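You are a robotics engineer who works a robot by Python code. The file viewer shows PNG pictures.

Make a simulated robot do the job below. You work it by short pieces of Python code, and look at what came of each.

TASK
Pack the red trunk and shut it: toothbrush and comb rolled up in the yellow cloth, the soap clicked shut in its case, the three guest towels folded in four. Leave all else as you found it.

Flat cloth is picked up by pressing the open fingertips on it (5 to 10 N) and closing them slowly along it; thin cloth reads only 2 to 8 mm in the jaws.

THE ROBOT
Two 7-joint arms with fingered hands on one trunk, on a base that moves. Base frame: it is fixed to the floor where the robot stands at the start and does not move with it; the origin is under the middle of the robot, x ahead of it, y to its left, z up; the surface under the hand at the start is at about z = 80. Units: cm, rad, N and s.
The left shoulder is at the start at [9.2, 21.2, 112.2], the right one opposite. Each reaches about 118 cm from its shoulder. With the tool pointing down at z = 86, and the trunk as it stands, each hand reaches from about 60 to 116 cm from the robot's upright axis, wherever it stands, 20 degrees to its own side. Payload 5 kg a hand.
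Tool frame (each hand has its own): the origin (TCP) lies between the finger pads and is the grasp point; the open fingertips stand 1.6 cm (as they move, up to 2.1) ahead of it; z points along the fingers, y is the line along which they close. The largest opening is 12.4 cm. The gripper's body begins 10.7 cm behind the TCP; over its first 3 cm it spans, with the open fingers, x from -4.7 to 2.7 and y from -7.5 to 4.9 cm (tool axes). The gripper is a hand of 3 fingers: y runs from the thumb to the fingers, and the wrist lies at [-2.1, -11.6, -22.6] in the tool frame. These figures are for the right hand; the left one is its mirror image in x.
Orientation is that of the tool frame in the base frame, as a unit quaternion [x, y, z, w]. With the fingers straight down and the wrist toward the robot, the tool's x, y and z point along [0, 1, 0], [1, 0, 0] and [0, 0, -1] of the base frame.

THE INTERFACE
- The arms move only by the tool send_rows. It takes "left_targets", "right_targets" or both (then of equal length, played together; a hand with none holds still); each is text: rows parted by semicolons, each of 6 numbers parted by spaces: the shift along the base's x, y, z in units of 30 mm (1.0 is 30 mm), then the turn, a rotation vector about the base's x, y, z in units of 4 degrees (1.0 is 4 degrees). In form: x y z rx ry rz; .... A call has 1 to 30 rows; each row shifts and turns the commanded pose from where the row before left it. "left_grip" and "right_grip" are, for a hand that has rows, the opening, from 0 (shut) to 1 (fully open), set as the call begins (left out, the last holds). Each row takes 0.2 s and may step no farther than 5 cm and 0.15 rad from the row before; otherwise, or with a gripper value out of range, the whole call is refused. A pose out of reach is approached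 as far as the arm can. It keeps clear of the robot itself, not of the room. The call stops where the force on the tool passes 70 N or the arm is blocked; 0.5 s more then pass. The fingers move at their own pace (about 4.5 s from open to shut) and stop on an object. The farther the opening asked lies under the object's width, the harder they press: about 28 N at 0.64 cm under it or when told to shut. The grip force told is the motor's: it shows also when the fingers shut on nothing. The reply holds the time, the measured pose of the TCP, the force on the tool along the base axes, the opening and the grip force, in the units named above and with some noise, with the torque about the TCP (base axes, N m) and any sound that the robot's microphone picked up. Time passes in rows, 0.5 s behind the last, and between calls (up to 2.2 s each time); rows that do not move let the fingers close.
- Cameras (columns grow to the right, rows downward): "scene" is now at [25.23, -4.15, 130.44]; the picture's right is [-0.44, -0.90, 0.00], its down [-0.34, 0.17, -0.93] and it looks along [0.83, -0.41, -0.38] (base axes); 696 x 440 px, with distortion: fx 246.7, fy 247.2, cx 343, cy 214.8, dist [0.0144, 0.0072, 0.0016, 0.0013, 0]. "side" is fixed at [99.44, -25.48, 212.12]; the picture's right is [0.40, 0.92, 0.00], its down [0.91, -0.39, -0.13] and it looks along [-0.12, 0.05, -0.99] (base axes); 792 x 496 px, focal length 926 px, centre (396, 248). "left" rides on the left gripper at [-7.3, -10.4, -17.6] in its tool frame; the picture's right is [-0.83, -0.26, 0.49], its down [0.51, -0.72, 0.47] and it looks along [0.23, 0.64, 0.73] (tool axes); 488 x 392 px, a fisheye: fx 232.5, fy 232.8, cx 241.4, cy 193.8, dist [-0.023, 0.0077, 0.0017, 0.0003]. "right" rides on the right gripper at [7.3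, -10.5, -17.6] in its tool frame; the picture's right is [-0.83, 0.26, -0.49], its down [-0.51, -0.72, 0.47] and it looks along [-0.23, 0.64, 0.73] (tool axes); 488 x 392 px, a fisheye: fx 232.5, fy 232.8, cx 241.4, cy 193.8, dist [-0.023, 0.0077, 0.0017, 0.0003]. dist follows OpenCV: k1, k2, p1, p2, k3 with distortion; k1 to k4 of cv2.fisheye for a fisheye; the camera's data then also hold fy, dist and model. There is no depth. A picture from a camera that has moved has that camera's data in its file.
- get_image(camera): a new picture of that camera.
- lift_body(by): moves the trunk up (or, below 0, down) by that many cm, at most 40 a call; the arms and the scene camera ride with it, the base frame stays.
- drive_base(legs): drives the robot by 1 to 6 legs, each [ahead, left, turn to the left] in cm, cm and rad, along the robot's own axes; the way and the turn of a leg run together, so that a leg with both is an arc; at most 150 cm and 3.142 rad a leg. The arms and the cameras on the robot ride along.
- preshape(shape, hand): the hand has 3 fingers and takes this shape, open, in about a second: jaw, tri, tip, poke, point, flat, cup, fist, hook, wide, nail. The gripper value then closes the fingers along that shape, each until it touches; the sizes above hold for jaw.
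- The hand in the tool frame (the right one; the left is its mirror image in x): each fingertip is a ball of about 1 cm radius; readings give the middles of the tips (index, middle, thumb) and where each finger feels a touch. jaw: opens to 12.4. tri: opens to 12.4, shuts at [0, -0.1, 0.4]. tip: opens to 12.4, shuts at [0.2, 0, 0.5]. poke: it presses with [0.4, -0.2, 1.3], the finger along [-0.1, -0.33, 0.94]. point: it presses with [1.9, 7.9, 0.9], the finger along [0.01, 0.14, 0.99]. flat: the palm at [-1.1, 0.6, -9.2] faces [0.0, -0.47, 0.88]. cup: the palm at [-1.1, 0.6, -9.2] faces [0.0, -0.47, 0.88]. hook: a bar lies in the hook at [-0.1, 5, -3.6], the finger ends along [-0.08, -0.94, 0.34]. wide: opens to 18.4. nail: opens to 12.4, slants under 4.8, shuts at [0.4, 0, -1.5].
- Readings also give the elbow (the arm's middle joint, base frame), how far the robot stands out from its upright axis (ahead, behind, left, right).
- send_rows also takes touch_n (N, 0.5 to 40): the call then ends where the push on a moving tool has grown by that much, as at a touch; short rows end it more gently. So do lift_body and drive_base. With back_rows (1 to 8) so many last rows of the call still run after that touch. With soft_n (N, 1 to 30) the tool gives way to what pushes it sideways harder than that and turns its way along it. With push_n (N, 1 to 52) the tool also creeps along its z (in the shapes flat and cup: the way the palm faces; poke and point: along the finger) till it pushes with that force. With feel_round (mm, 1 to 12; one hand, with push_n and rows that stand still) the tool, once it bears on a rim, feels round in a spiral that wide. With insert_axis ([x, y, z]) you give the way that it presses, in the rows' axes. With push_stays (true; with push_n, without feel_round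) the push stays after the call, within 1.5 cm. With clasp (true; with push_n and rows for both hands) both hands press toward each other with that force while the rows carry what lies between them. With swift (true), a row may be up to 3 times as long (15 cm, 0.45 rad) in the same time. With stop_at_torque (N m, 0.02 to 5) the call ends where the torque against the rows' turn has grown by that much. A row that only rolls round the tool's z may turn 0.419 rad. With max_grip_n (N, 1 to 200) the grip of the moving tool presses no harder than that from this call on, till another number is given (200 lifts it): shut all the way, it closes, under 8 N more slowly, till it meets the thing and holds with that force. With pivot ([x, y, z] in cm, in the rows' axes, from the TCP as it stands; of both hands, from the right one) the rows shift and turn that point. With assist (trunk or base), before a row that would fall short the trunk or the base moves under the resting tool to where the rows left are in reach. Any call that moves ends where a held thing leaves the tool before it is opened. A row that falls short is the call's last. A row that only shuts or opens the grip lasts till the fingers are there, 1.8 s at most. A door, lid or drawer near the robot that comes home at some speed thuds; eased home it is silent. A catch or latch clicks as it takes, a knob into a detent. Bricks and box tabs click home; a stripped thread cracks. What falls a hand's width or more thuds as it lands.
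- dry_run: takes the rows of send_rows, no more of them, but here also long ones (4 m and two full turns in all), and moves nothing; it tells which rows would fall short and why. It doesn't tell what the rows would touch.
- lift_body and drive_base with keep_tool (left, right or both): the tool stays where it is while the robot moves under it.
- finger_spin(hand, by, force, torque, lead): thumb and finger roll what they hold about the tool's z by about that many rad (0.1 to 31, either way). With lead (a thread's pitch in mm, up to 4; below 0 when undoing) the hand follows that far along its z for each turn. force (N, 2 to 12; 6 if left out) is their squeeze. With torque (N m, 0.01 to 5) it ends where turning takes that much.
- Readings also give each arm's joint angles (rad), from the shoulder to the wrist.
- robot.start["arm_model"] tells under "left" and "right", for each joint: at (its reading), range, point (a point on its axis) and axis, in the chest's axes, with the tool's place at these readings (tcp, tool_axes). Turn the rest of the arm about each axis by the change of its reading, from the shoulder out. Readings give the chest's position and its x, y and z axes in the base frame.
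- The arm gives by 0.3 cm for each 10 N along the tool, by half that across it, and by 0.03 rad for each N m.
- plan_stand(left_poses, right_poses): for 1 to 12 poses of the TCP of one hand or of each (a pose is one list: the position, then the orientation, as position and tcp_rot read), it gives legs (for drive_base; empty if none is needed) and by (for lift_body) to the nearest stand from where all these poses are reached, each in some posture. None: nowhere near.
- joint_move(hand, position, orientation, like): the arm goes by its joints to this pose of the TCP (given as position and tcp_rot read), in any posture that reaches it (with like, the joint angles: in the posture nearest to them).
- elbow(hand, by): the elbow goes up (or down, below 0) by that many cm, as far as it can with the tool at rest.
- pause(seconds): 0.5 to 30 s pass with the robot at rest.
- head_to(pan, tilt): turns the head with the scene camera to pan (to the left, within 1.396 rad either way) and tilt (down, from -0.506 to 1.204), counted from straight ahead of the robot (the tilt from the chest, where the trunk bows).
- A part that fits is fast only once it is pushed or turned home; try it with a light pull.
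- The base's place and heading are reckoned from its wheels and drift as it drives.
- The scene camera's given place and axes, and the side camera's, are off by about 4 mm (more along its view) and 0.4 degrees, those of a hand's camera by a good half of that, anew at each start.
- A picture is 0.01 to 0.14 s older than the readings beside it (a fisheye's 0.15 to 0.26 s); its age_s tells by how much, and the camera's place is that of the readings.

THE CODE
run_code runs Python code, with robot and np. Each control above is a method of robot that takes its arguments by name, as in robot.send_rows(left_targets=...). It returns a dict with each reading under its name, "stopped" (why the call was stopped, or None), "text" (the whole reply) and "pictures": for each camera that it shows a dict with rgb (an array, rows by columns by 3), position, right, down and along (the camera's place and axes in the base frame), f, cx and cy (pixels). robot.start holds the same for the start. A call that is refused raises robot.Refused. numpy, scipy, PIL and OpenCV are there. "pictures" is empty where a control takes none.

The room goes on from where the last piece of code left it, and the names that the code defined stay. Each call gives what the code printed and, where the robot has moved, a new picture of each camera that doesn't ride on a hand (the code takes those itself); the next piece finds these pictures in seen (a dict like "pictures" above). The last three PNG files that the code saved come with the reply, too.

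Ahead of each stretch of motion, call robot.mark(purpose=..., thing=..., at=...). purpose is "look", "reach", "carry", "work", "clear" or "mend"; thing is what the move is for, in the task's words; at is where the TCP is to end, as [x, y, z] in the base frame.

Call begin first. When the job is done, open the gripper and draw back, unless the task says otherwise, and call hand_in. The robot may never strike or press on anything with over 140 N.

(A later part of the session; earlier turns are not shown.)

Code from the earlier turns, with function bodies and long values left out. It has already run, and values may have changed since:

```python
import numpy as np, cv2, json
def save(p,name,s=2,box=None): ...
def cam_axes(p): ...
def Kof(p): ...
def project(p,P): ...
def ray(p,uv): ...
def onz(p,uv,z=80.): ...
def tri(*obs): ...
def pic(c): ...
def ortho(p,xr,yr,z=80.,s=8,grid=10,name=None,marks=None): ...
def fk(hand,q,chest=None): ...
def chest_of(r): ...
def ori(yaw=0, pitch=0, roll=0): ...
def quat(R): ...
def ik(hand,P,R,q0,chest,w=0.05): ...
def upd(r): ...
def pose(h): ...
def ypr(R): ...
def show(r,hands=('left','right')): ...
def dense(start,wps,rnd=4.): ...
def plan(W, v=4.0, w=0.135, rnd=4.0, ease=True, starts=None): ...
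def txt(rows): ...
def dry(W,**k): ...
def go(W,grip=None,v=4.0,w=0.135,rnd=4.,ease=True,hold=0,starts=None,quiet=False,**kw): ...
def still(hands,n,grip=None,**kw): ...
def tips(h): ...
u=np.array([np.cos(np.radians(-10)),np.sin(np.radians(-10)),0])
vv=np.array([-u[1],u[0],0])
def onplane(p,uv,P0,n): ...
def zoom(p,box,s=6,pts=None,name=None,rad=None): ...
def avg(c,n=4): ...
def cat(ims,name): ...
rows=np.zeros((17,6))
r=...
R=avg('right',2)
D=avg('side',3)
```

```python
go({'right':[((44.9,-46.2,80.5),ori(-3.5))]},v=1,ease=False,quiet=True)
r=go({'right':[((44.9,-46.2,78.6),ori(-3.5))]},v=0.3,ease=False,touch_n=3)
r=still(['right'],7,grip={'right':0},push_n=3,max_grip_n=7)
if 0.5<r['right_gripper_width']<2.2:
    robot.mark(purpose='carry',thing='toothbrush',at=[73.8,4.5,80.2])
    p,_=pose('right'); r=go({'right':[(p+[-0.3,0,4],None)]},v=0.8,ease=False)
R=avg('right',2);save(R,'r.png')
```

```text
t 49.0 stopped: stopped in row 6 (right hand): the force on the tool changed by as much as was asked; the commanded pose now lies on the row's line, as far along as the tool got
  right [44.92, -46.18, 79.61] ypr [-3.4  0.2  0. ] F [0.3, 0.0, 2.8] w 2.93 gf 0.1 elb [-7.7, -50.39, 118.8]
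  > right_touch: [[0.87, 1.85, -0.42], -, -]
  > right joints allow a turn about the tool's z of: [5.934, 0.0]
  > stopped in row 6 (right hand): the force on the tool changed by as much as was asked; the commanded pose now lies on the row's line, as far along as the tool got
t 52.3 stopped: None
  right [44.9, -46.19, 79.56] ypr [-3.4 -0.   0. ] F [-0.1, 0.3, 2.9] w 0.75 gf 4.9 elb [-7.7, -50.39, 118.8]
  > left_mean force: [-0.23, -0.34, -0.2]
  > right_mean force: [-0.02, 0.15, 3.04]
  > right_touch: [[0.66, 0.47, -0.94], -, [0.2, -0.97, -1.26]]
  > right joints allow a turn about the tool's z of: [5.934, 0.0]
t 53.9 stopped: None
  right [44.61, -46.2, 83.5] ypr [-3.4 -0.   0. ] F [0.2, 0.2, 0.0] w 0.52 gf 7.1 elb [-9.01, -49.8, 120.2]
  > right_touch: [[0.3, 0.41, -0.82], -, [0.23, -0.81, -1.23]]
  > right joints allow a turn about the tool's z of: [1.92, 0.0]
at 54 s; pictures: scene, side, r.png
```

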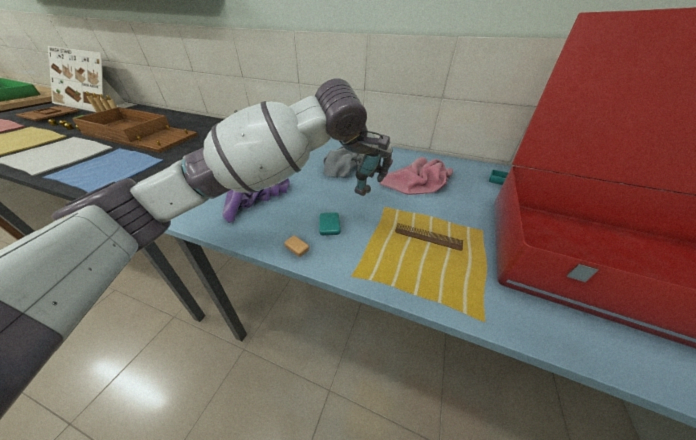

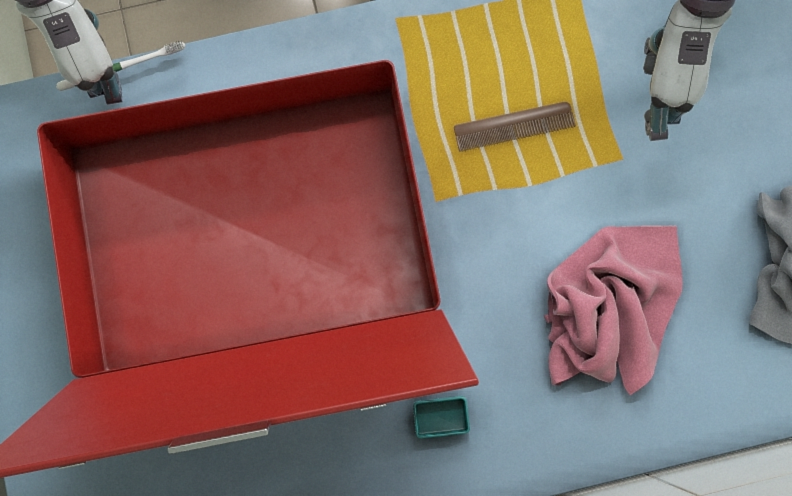

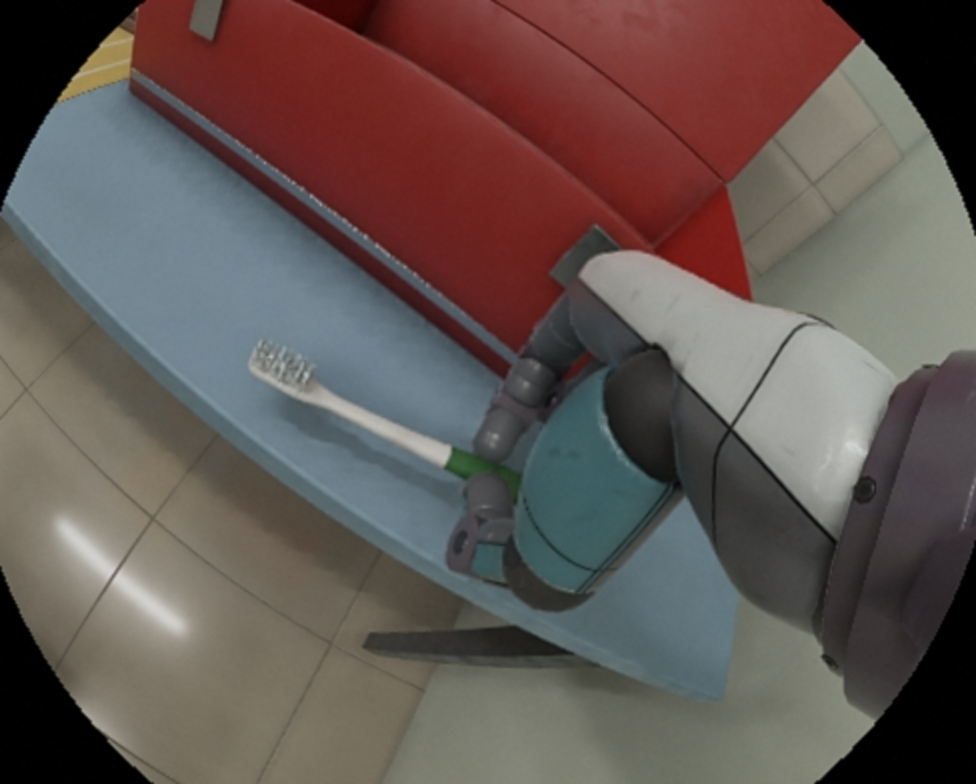

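```python
W={'right':[((45,-42,97),ori(-4)),((58,-5,98),ori(-9)),((73.5,2.4,93),ori(-11)),((73.5,2.4,83),ori(-11.5))]}
d=dry(W,v=3.6,rnd=8)
if 'every row' in d['text']:
    r=go(W,v=3.6,rnd=8)
    R=avg('right',2);D=avg('side',3);save(R,'r.png')
    cat([ortho(R,(60,88),(-12,22),z=80.5,s=22,grid=2),ortho(R,(60,88),(-12,22),z=84,s=22,grid=2)],'a.png')
```

```text
23 rows: every row is in reach
right fingertips at the last pose, as now bent (base frame): [[74.8, 2.8, 84.4], [73.0, 1.2, 90.1], [72.0, 3.0, 84.6]]
t 58.9 stopped: None
  right [73.49, 2.46, 82.91] ypr [-11.4  -0.2  -0.1] F [0.1, 0.4, -0.1] w 0.52 gf 6.5 elb [37.71, -33.09, 95.5]
  > right_touch: [[0.2, 0.54, -0.83], -, [0.2, -0.79, -1.17]]
  > right joints allow a turn about the tool's z of: [5.061, -0.873]
at 59 s; pictures: scene, side, r.png, a.png
```

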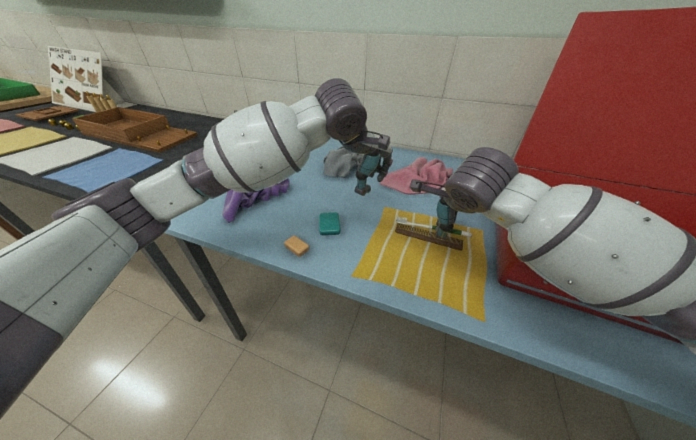

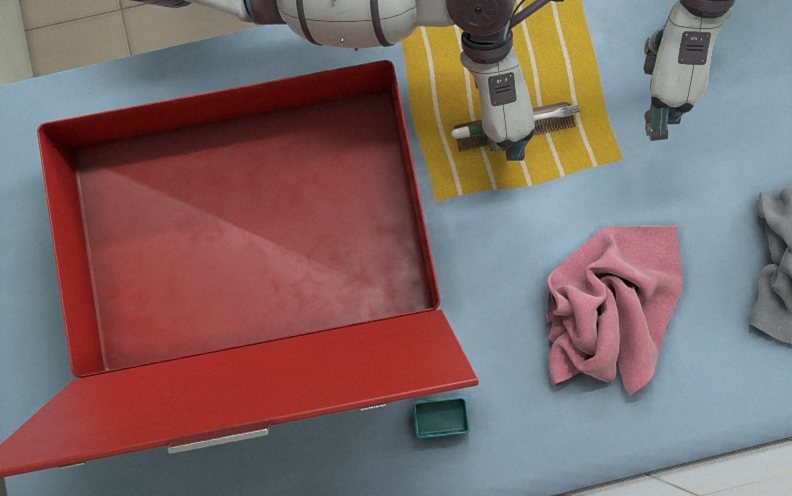

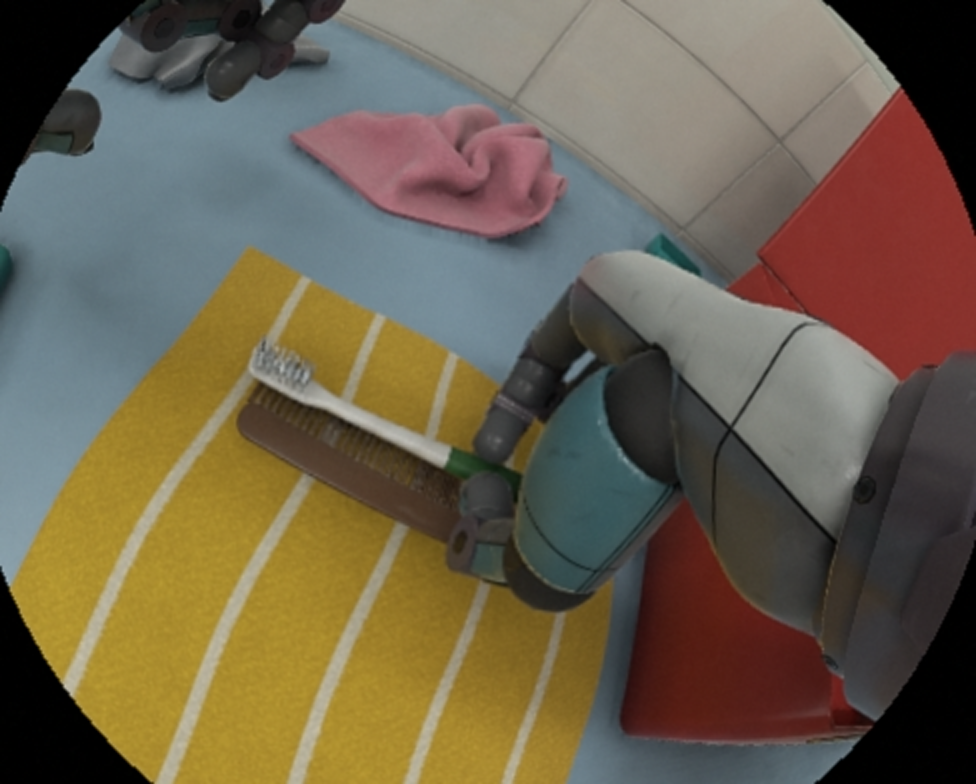

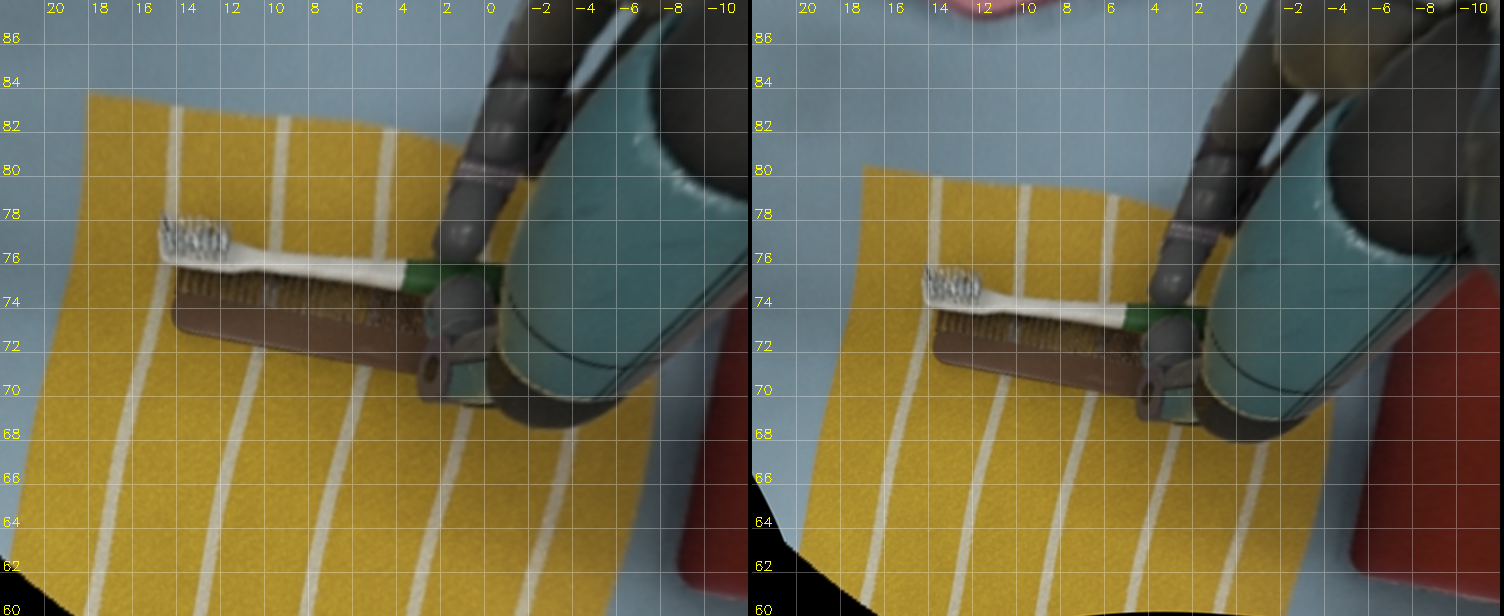

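```python
go({'right':[((73.25,2.3,81),ori(-15.5))]},v=1,ease=False,quiet=True)
r=go({'right':[((73.25,2.3,79.6),ori(-15.5))]},v=0.2,ease=False,touch_n=1.5)
robot.mark(purpose='clear',thing='toothbrush',at=[76,0,88])
still(['right'],3,grip={'right':2.6})
p,_=pose('right')
r=go({'right':[(p+[0,0,3],None),((76,0,90),ori(-8))]},v=2.5,rnd=2)
R=avg('right',2);D=avg('side',3);S=avg('scene',2);save(R,'r.png')
cat([ortho(R,(48,88),(-14,26),z=80.2,s=18,grid=2),ortho(S,(48,88),(-14,26),z=80.2,s=18,grid=2)],'a.png')
```

```text
t 61.6 stopped: stopped in row 7 (right hand): the force on the tool changed by as much as was asked; the commanded pose now lies on the row's line, as far along as the tool got
  right [73.26, 2.33, 80.21] ypr [-15.5   0.1   0.2] F [0.4, 0.0, 0.8] w 0.52 gf 7.4 elb [37.22, -32.8, 94.21]
  > right_touch: [[0.32, 0.54, -0.83], -, [0.17, -0.75, -1.18]]
  > right joints allow a turn about the tool's z of: [5.061, -1.047]
  > stopped in row 7 (right hand): the force on the tool changed by as much as was asked; the commanded pose now lies on the row's line, as far along as the tool got
t 63.4 stopped: None
  right [73.26, 2.33, 80.21] ypr [-15.5   0.1   0.2] F [0.3, 0.3, 0.7] w 2.78 gf 0.1 elb [37.22, -32.8, 94.21]
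  > left_mean force: [-0.06, -0.31, -0.09]
  > right_mean force: [0.27, 0.21, 0.72]
  > right_touch: [[0.82, 1.75, -0.33], -, -]
  > right joints allow a turn about the tool's z of: [5.061, -1.047]
t 65.0 stopped: None
  right [75.96, -0.05, 90.04] ypr [-8.  -0.2 -0.2] F [0.3, 0.0, 0.2] w 2.78 gf 0.0 elb [38.51, -34.09, 99.72]
  > right joints allow a turn about the tool's z of: [5.411, -0.698]
at 65 s; pictures: scene, side, r.png, a.png
```

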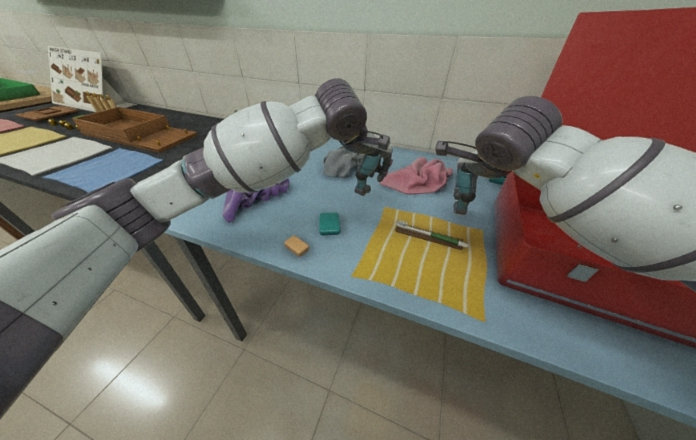

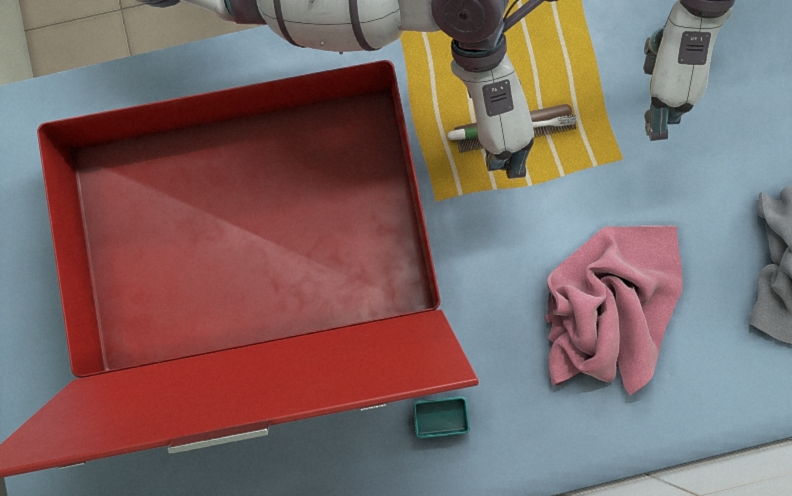

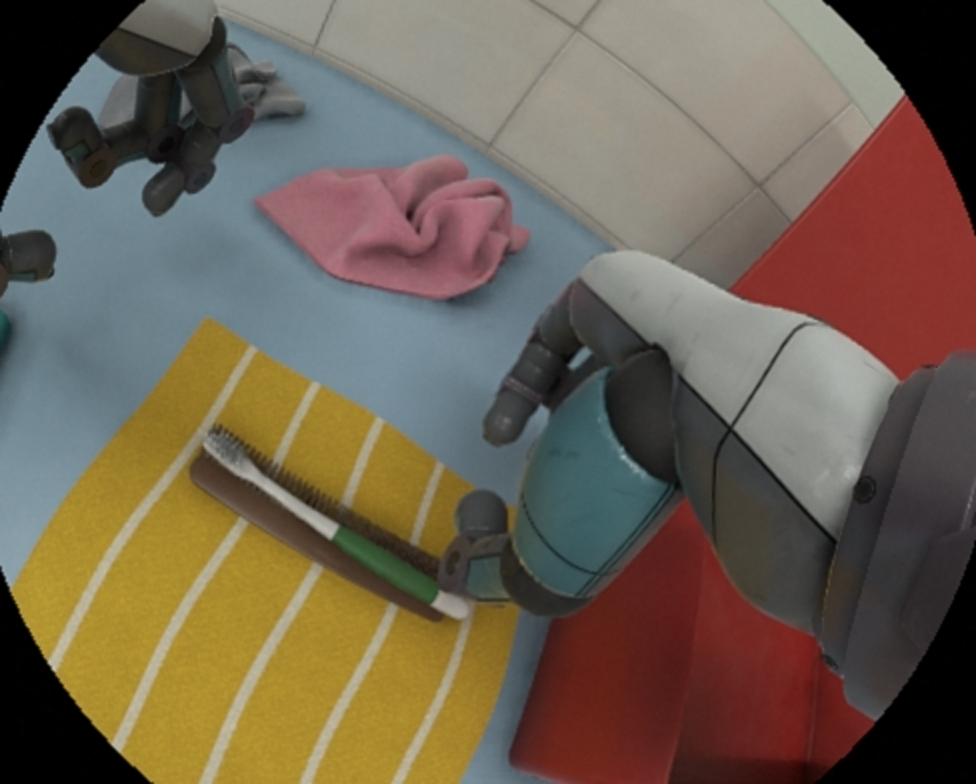

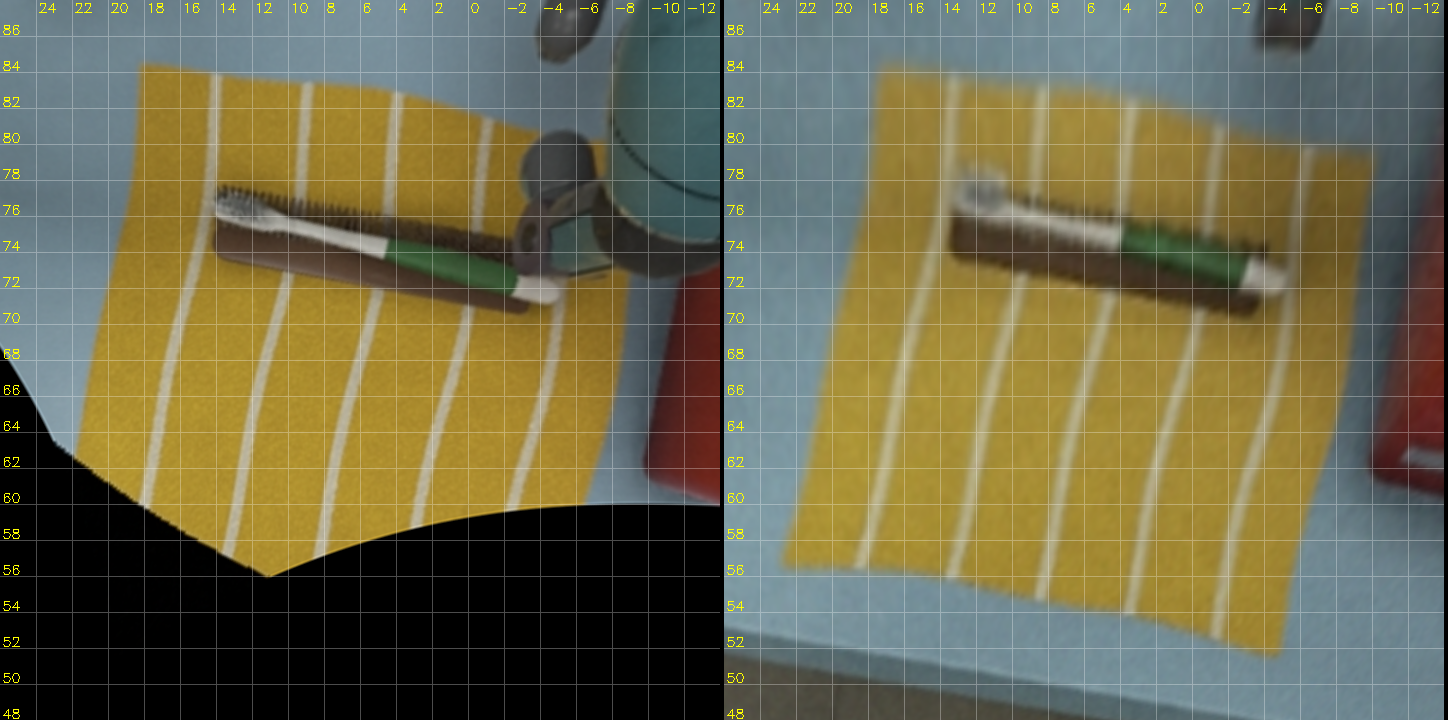

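```python
robot.mark(purpose='reach',thing='far edge of the yellow cloth',at=[81,5,81.6])
r=show(robot.lift_body(by=9,keep_tool='both')); print(r['chest position'],r['chest axes'],r['trunk travel left (down, up)'])
upd(robot.preshape(shape='jaw',hand='left')); upd(robot.preshape(shape='jaw',hand='right'))
W={'left':[((82.5,13.4,85),ori(-22,2))],'right':[((79.2,-3.7,85),ori(-6,2))]}
d=dry(W,v=1.2)
if 'every row' in d['text']:
    r=go(W,v=0.8,grip={'left':3,'right':3},hold=3)
    L=avg('left',2);R=avg('right',2)
    cat([ortho(L,(68,92),(-14,24),z=80.1,s=20,grid=2,marks=tips('left')),ortho(R,(68,92),(-14,24),z=80.1,s=20,grid=2,marks=tips('right'))],'a.png')
    print(tips('left'),tips('right'))
```

```text
t 67.2 stopped: None
  left [78.96, 20.99, 89.95] ypr [-24.8  -0.1  -0.4] F [0.1, -0.5, 0.0] w 4.87 gf 0.1 elb [44.81, 63.7, 103.71]
  right [76.0, -0.02, 89.99] ypr [-8.2 -0.2 -0.2] F [0.3, 0.1, 0.0] w 2.78 gf 0.0 elb [36.12, -33.68, 104.8]
[3.28, 17.28, 121.74] [[0.8609, -0.1255, -0.4931], [0.1442, 0.9895, 0.0], [0.4879, -0.0711, 0.87]] [-40.4, 16.0]
10 rows: every row is in reach
left fingertips at the last pose, as now bent (base frame): [[88.8, 10.0, 84.8], [89.8, 12.2, 84.7], [75.7, 16.2, 84.5]]
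right fingertips at the last pose, as now bent (base frame): [[85.6, -3.6, 84.7], [85.4, -5.9, 84.8], [72.1, -2.9, 84.5]]
t 72.6 stopped: None
  left [82.56, 13.46, 85.03] ypr [-21.9   2.1   0.1] F [-0.2, -0.2, -0.5] w 3.19 gf 0.1 elb [47.38, 56.39, 100.4]
  right [79.2, -3.75, 85.04] ypr [-5.6  2.2  0. ] F [0.3, 0.3, 0.0] w 2.99 gf 0.1 elb [34.3, -34.79, 103.39]
  > left_mean force: [-0.11, -0.23, -0.32]
  > right_mean force: [0.26, 0.27, 0.08]
  > left joints allow a turn about the tool's z of: [3.316, -2.443]
  > right joints allow a turn about the tool's z of: [5.411, -0.698]
[[84.566 11.622 84.633]
 [85.442 13.942 84.655]
 [80.201 14.396 84.655]] [[81.824 -3.072 84.677]
 [81.605 -5.513 84.687]
 [76.687 -3.433 84.523]]
at 73 s; pictures: scene, side, a.png
```

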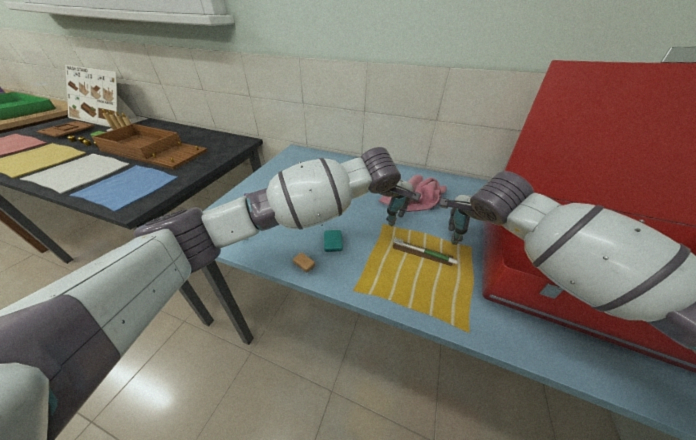

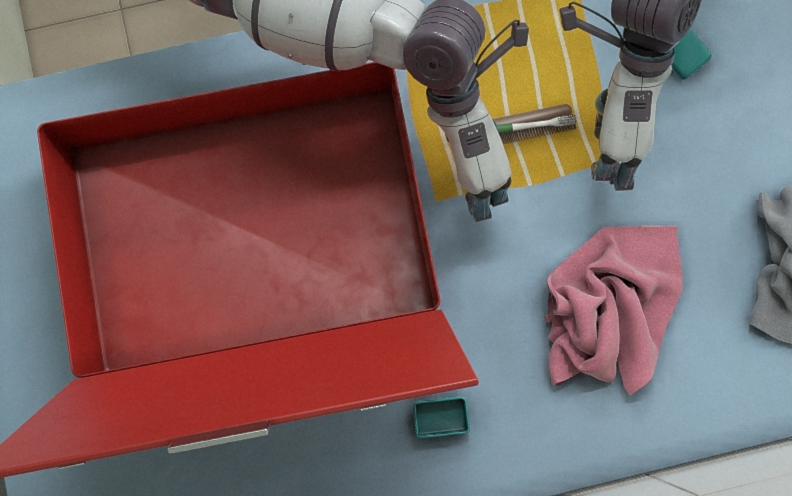

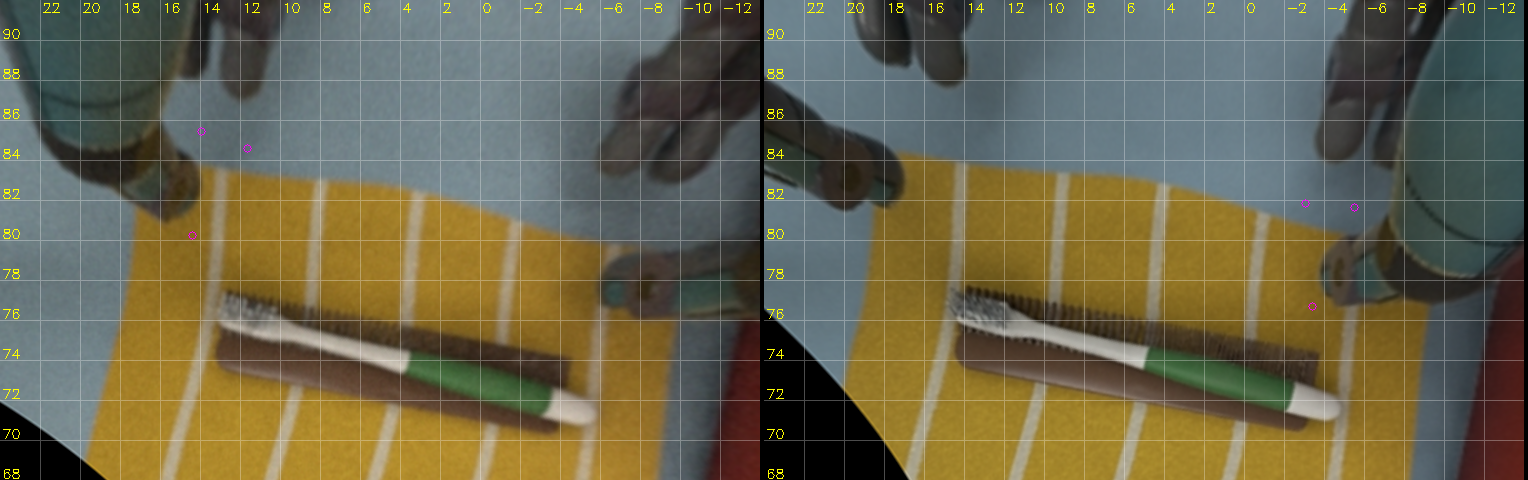

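```python
go({'left':[((82.6,13.4,81.9),ori(-22,2))],'right':[((79.3,-3.7,82.0),ori(-6,2))]},v=1.2,quiet=True)
still(['left','right'],5,push_n=6)
still(['left','right'],8,grip={'left':0,'right':0},push_n=6,max_grip_n=15)
L=avg('left',2);R=avg('right',2)
cat([zoom(L,(150,120,400,320),3),zoom(R,(90,120,340,320),3)],'a.png')
```

```text
t 75.5 stopped: None
  left [82.52, 13.38, 81.56] ypr [-22.3   1.7  -0.1] F [0.1, 0.6, 6.2] w 2.99 gf 0.0 elb [46.78, 56.11, 99.3]
  right [79.27, -3.7, 81.93] ypr [-6.2  1.9  0.1] F [-0.4, 0.3, 5.5] w 2.99 gf 0.0 elb [34.02, -34.2, 102.31]
  > left_mean force: [-0.39, 0.3, 4.01]
  > left_touch: [-, -, [-0.41, -2.93, 1.66]]
  > right_mean force: [-0.07, 0.23, 4.95]
  > right_touch: [-, -, [0.52, -3.02, 1.56]]
  > left joints allow a turn about the tool's z of: [3.316, -1.396]
  > right joints allow a turn about the tool's z of: [5.411, -0.698]
t 82.1 stopped: None
  left [82.55, 13.39, 81.5] ypr [-22.3   1.9  -0. ] F [-2.0, -0.2, 5.4] w 0.0 gf 15.2 elb [46.71, 56.1, 99.31]
  right [79.27, -3.67, 81.88] ypr [-6.   2.1  0.1] F [-1.1, 0.6, 4.1] w 0.0 gf 14.7 elb [34.01, -34.2, 102.18]
  > left_mean force: [-2.0, -0.24, 5.35]
  > right_mean force: [-1.08, 0.68, 4.27]
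  > left joints allow a turn about the tool's z of: [3.316, -1.396]
  > right joints allow a turn about the tool's z of: [5.411, -0.698]
at 82 s; pictures: scene, side, a.png
```

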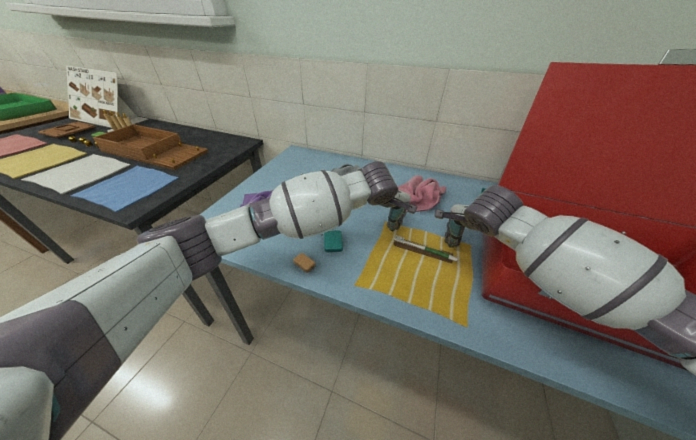

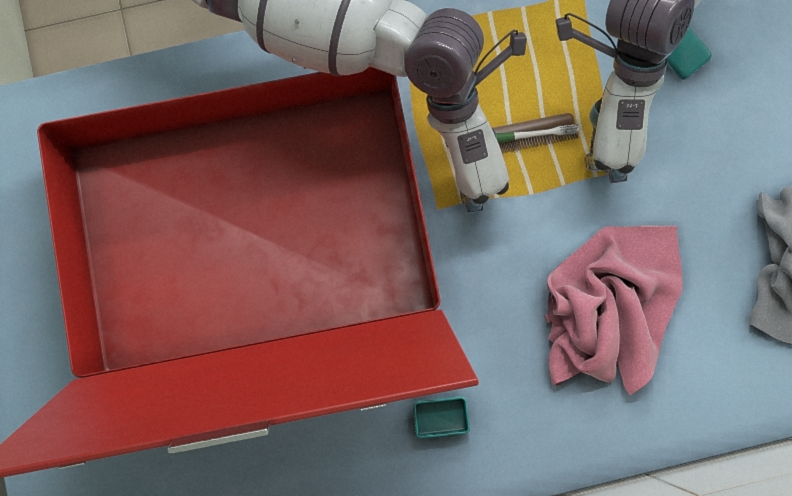

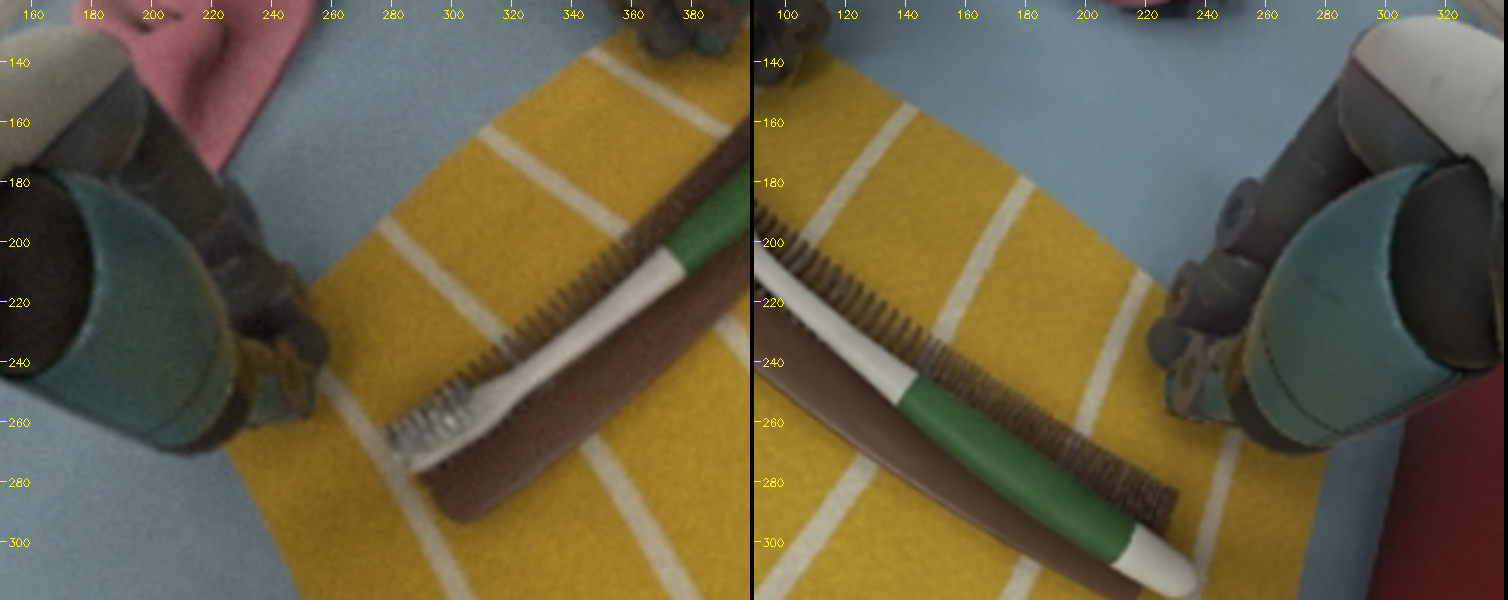

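```python
robot.mark(purpose='mend',thing='far edge of the yellow cloth',at=[82.4,4.5,81.6])
def moments(r,hands=('left','right')):
    for h in hands:
        p,Rm=pose(h); F=np.array(r.get(h+'_mean force',r[h+'_wrist_force']))@Rm; M=np.array(r[h+'_moment'])@Rm
        print('  ',h,'tool F',F,'M',M,'y of load %.1f'%(100*(M[0]+0.015*F[1])/F[2] if abs(F[2])>1 else np.nan),r[h+'_fingertips'])
go({'left':[((82.55,13.4,82.3),ori(-22,0.5))],'right':[((79.3,-3.7,82.7),ori(-6,0.5))]},v=1,quiet=True)
r=go({'left':[((84.0,13.0,82.4),ori(-22,-1.3))],'right':[((80.8,-3.85,82.7),ori(-6,-1.3))]},v=0.4,ease=False,grip={'left':3,'right':3})
moments(r)
L=avg('left',2);R=avg('right',2)
cat([ortho(L,(68,92),(-14,24),z=80.0,s=20,grid=2,marks=tips('left')),ortho(R,(68,92),(-14,24),z=80.2,s=20,grid=2,marks=tips('right'))],'a.png')
```

```text
t 84.5 stopped: None
  left [83.97, 12.94, 82.36] ypr [-22.4  -1.4  -0.3] F [0.1, -0.1, 0.0] w 2.9 gf 0.0 elb [48.1, 54.4, 100.29]
  right [80.85, -3.95, 82.68] ypr [-6.2 -1.1 -0.4] F [0.3, 0.1, -0.1] w 2.75 gf 0.0 elb [35.59, -33.1, 103.31]
  > left joints allow a turn about the tool's z of: [2.269, -1.047]
  > right joints allow a turn about the tool's z of: [2.967, -0.524]
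   left tool F [-0.054  0.131 -0.003] M [ 0.032 -0.002  0.01 ] y of load nan [[-0.86, 2.51, 0.51], [1.57, 2.47, 0.48], [-0.02, -2.66, 0.34]]
   right tool F [0.132 0.289 0.093] M [ 0.029 -0.013  0.01 ] y of load nan [[0.91, 2.47, 0.41], [-1.52, 2.35, 0.51], [0.01, -2.57, 0.38]]
at 84 s; pictures: scene, side, a.png
```

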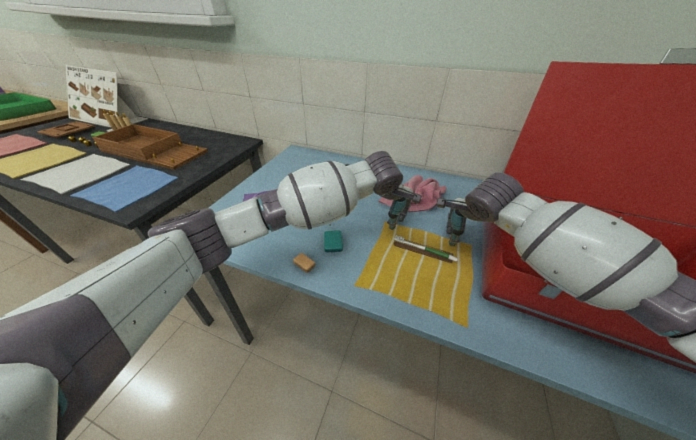

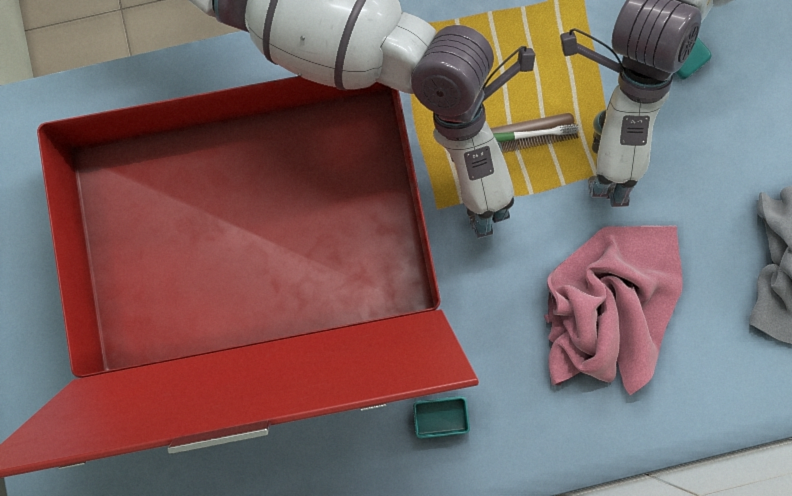

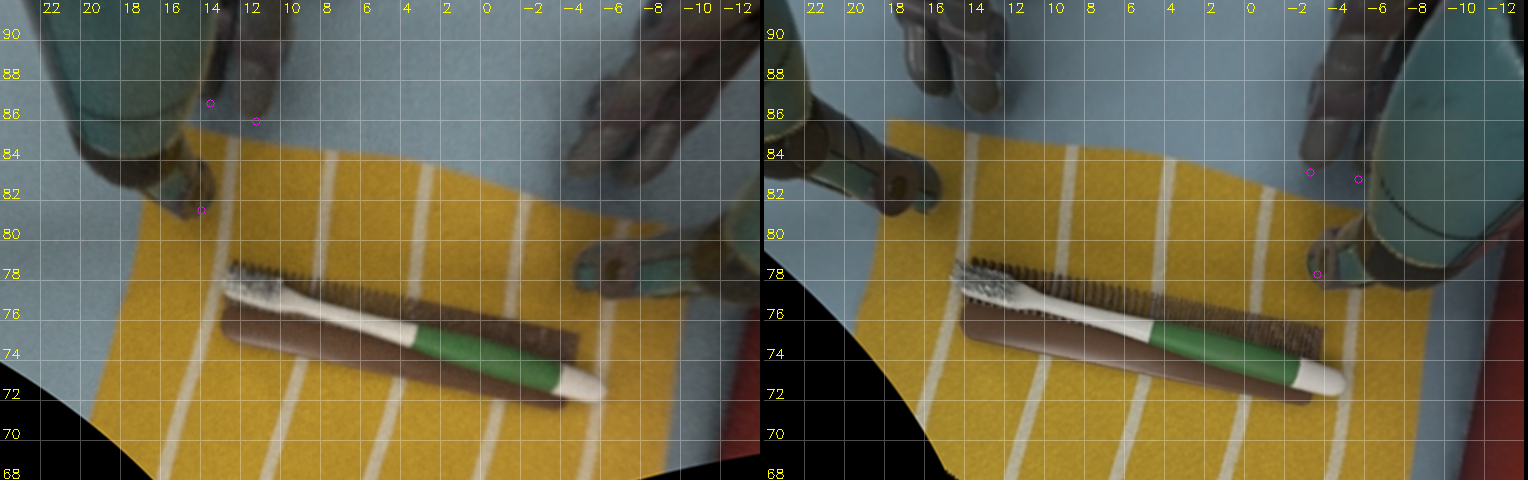

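```python
r=go({'left':[((83.85,13.0,81.6),ori(-22,-1.3))],'right':[((80.6,-3.85,81.95),ori(-6,-1.3))]},v=0.5,ease=False,hold=5,push_n=8)
moments(r)
```

```text
t 86.5 stopped: None
  left [83.91, 13.04, 81.46] ypr [-21.8  -0.7  -0.1] F [1.8, 0.9, 9.6] w 3.13 gf 0.1 elb [47.7, 54.41, 99.61]
  right [80.53, -3.8, 81.81] ypr [-6.1 -0.9  0.2] F [1.7, -0.4, 6.5] w 3.02 gf 0.1 elb [35.29, -33.19, 102.79]
  > left_mean force: [2.26, 0.56, 8.83]
  > left_touch: [[-1.44, 2.49, 1.57], -, -]
  > right_mean force: [2.02, -0.6, 8.36]
  > right_touch: [[1.42, 2.41, 1.59], [-1.0, 2.08, 1.62], [0.55, -3.01, 1.68]]
  > left joints allow a turn about the tool's z of: [2.269, -1.047]
  > right joints allow a turn about the tool's z of: [2.967, -0.524]
   left tool F [ 1.349  1.778 -8.855] M [-0.24  -0.088 -0.059] y of load 2.4 [[-0.89, 2.44, 0.5], [1.45, 2.51, 0.38], [-0.02, -2.66, 0.34]]
   right tool F [-0.354  1.94  -8.393] M [-0.049  0.015 -0.01 ] y of load 0.2 [[0.85, 2.45, 0.4], [-1.52, 2.35, 0.51], [0.02, -2.52, 0.36]]
at 86 s; pictures: scene, side
```

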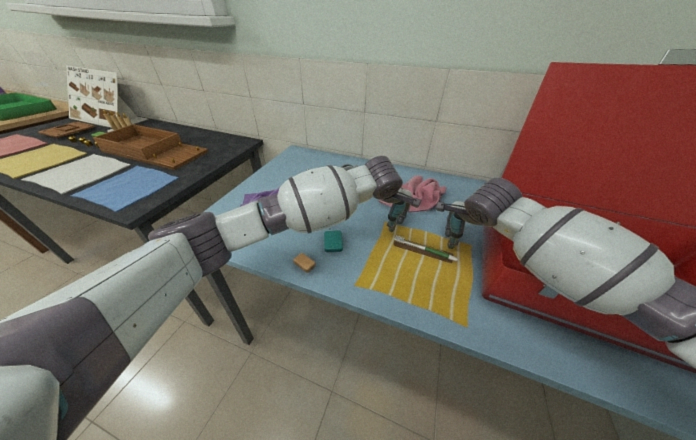

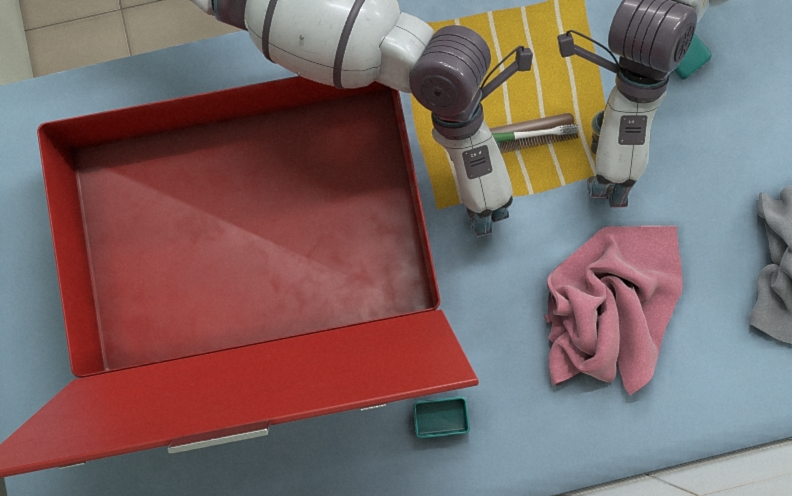

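```python
def rowrot(h,dp):  # pitch change in deg about the hand's own horizontal axis
    y=np.radians(ypr(pose(h)[1])[0]); return np.r_[0,0,0,np.array([np.sin(y),-np.cos(y),0])*dp/4]
rl=np.zeros((3,6)); rl[0]=rowrot('left',0.8)
r=show(robot.send_rows(left_targets=txt(rl),right_targets=txt(np.zeros((3,6))),push_n=8)); moments(r)
r=still(['left','right'],7,grip={'left':0,'right':0},push_n=8,max_grip_n=20); moments(r)
L=avg('left',2);R=avg('right',2)
cat([zoom(L,(150,120,400,320),3),zoom(R,(90,120,340,320),3)],'a.png')
```

```text
t 87.3 stopped: None
  left [83.88, 13.02, 81.46] ypr [-21.5   0.   -0.2] F [0.9, 0.6, 7.6] w 2.96 gf 0.0 elb [47.59, 54.6, 99.5]
  right [80.54, -3.79, 81.84] ypr [-6.2 -0.7  0.3] F [1.1, -0.7, 7.7] w 2.96 gf 0.2 elb [35.21, -33.18, 102.7]
  > left_mean force: [1.19, 0.98, 7.28]
  > left_touch: [[-1.35, 2.42, 1.58], -, -]
  > right_mean force: [1.55, -0.78, 8.13]
  > right_touch: [[1.31, 2.5, 1.61], -, -]
  > left joints allow a turn about the tool's z of: [2.443, -0.873]
  > right joints allow a turn about the tool's z of: [2.967, -0.524]
   left tool F [ 1.328  0.752 -7.283] M [-0.169 -0.073 -0.05 ] y of load 2.2 [[-0.85, 2.31, 0.55], [1.48, 2.48, 0.54], [-0.02, -2.66, 0.34]]
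   right tool F [-0.568  1.53  -8.151] M [-0.191  0.091  0.008] y of load 2.1 [[0.84, 2.43, 0.52], [-1.62, 2.47, 0.54], [-0.1, -2.63, 0.38]]
t 91.0 stopped: None
  left [83.74, 12.93, 81.4] ypr [-21.6  -0.4   0. ] F [0.7, -2.5, 8.2] w 0.0 gf 19.8 elb [47.61, 54.39, 99.51]
  right [80.48, -3.76, 81.82] ypr [-6.2 -1.1  0.3] F [-0.2, 0.7, 8.6] w 0.0 gf 20.4 elb [35.29, -33.21, 102.79]
  > left_mean force: [-0.42, -1.48, 6.97]
  > right_mean force: [-1.5, 0.71, 8.13]
  > left joints allow a turn about the tool's z of: [2.443, -0.873]
  > right joints allow a turn about the tool's z of: [2.967, -0.524]
   left tool F [-1.53   0.104 -6.971] M [ 0.143 -0.046  0.   ] y of load -2.1 [[-0.53, 0.26, 0.51], [1.62, -0.06, 0.36], [0.43, -0.53, 0.3]]
   right tool F [ 0.594 -1.72  -8.096] M [ 0.067  0.063 -0.001] y of load -0.5 [[0.88, 0.43, 0.47], [-1.5, -0.08, 0.34], [-0.08, -0.55, 0.44]]
at 91 s; pictures: scene, side, a.png
```

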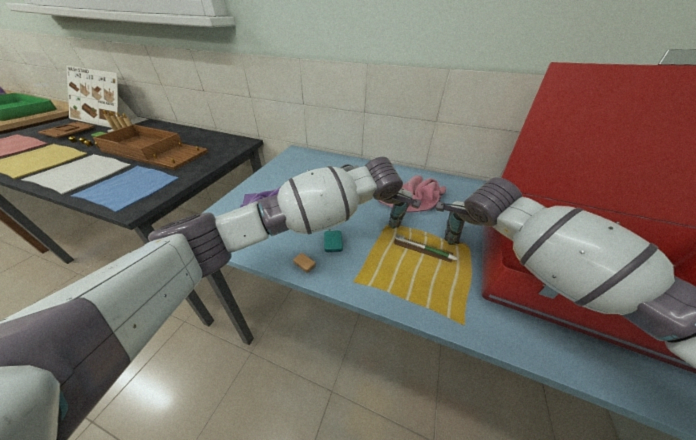

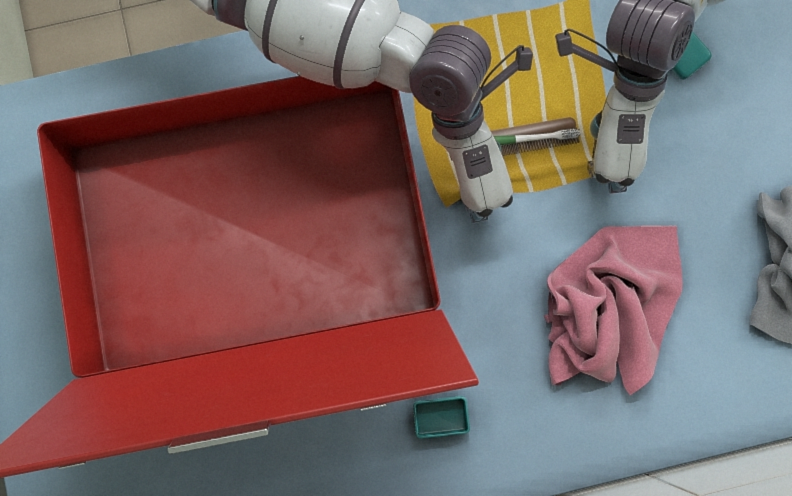

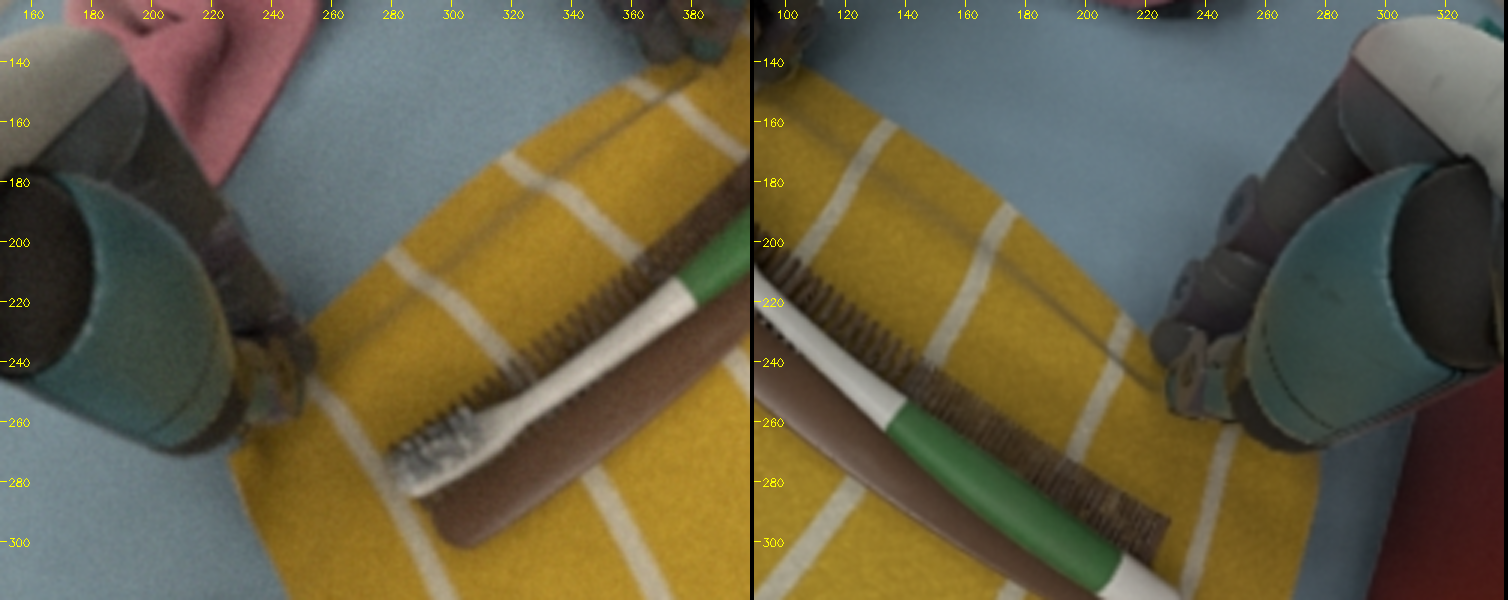

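```python
robot.mark(purpose='work',thing='yellow cloth, first turn over toothbrush and comb',at=[75,5.5,84])
PL0,_=pose('left');PR0,_=pose('right')
def off(P,a,z,b=0): return P+u*a+vv*b+np.array([0,0,z])
r=go({'left':[(off(PL0,-0.3,1.6),ori(-22,3)),(off(PL0,-1.6,3.4),ori(-22,10))],'right':[(off(PR0,-0.3,1.6),ori(-6,3)),(off(PR0,-1.6,3.4),ori(-6,10))]},v=1,w=.06,rnd=1)
L=avg('left',2);R=avg('right',2)
cat([zoom(L,(150,120,400,340),3),zoom(R,(90,120,340,340),3)],'a.png')
```

```text
t 92.6 stopped: None
  left [82.32, 13.31, 84.19] ypr [-21.9  10.1   0.1] F [0.3, -0.7, -0.4] w 0.0 gf 11.8 elb [45.29, 58.01, 98.4]
  right [78.97, -3.55, 84.65] ypr [-5.8  9.9 -0.2] F [0.3, 0.5, 0.0] w 0.0 gf 2.7 elb [32.6, -35.71, 102.4]
  > left joints allow a turn about the tool's z of: [3.491, -1.396]
  > right joints allow a turn about the tool's z of: [5.411, -0.698]
at 93 s; pictures: scene, side, a.png
```

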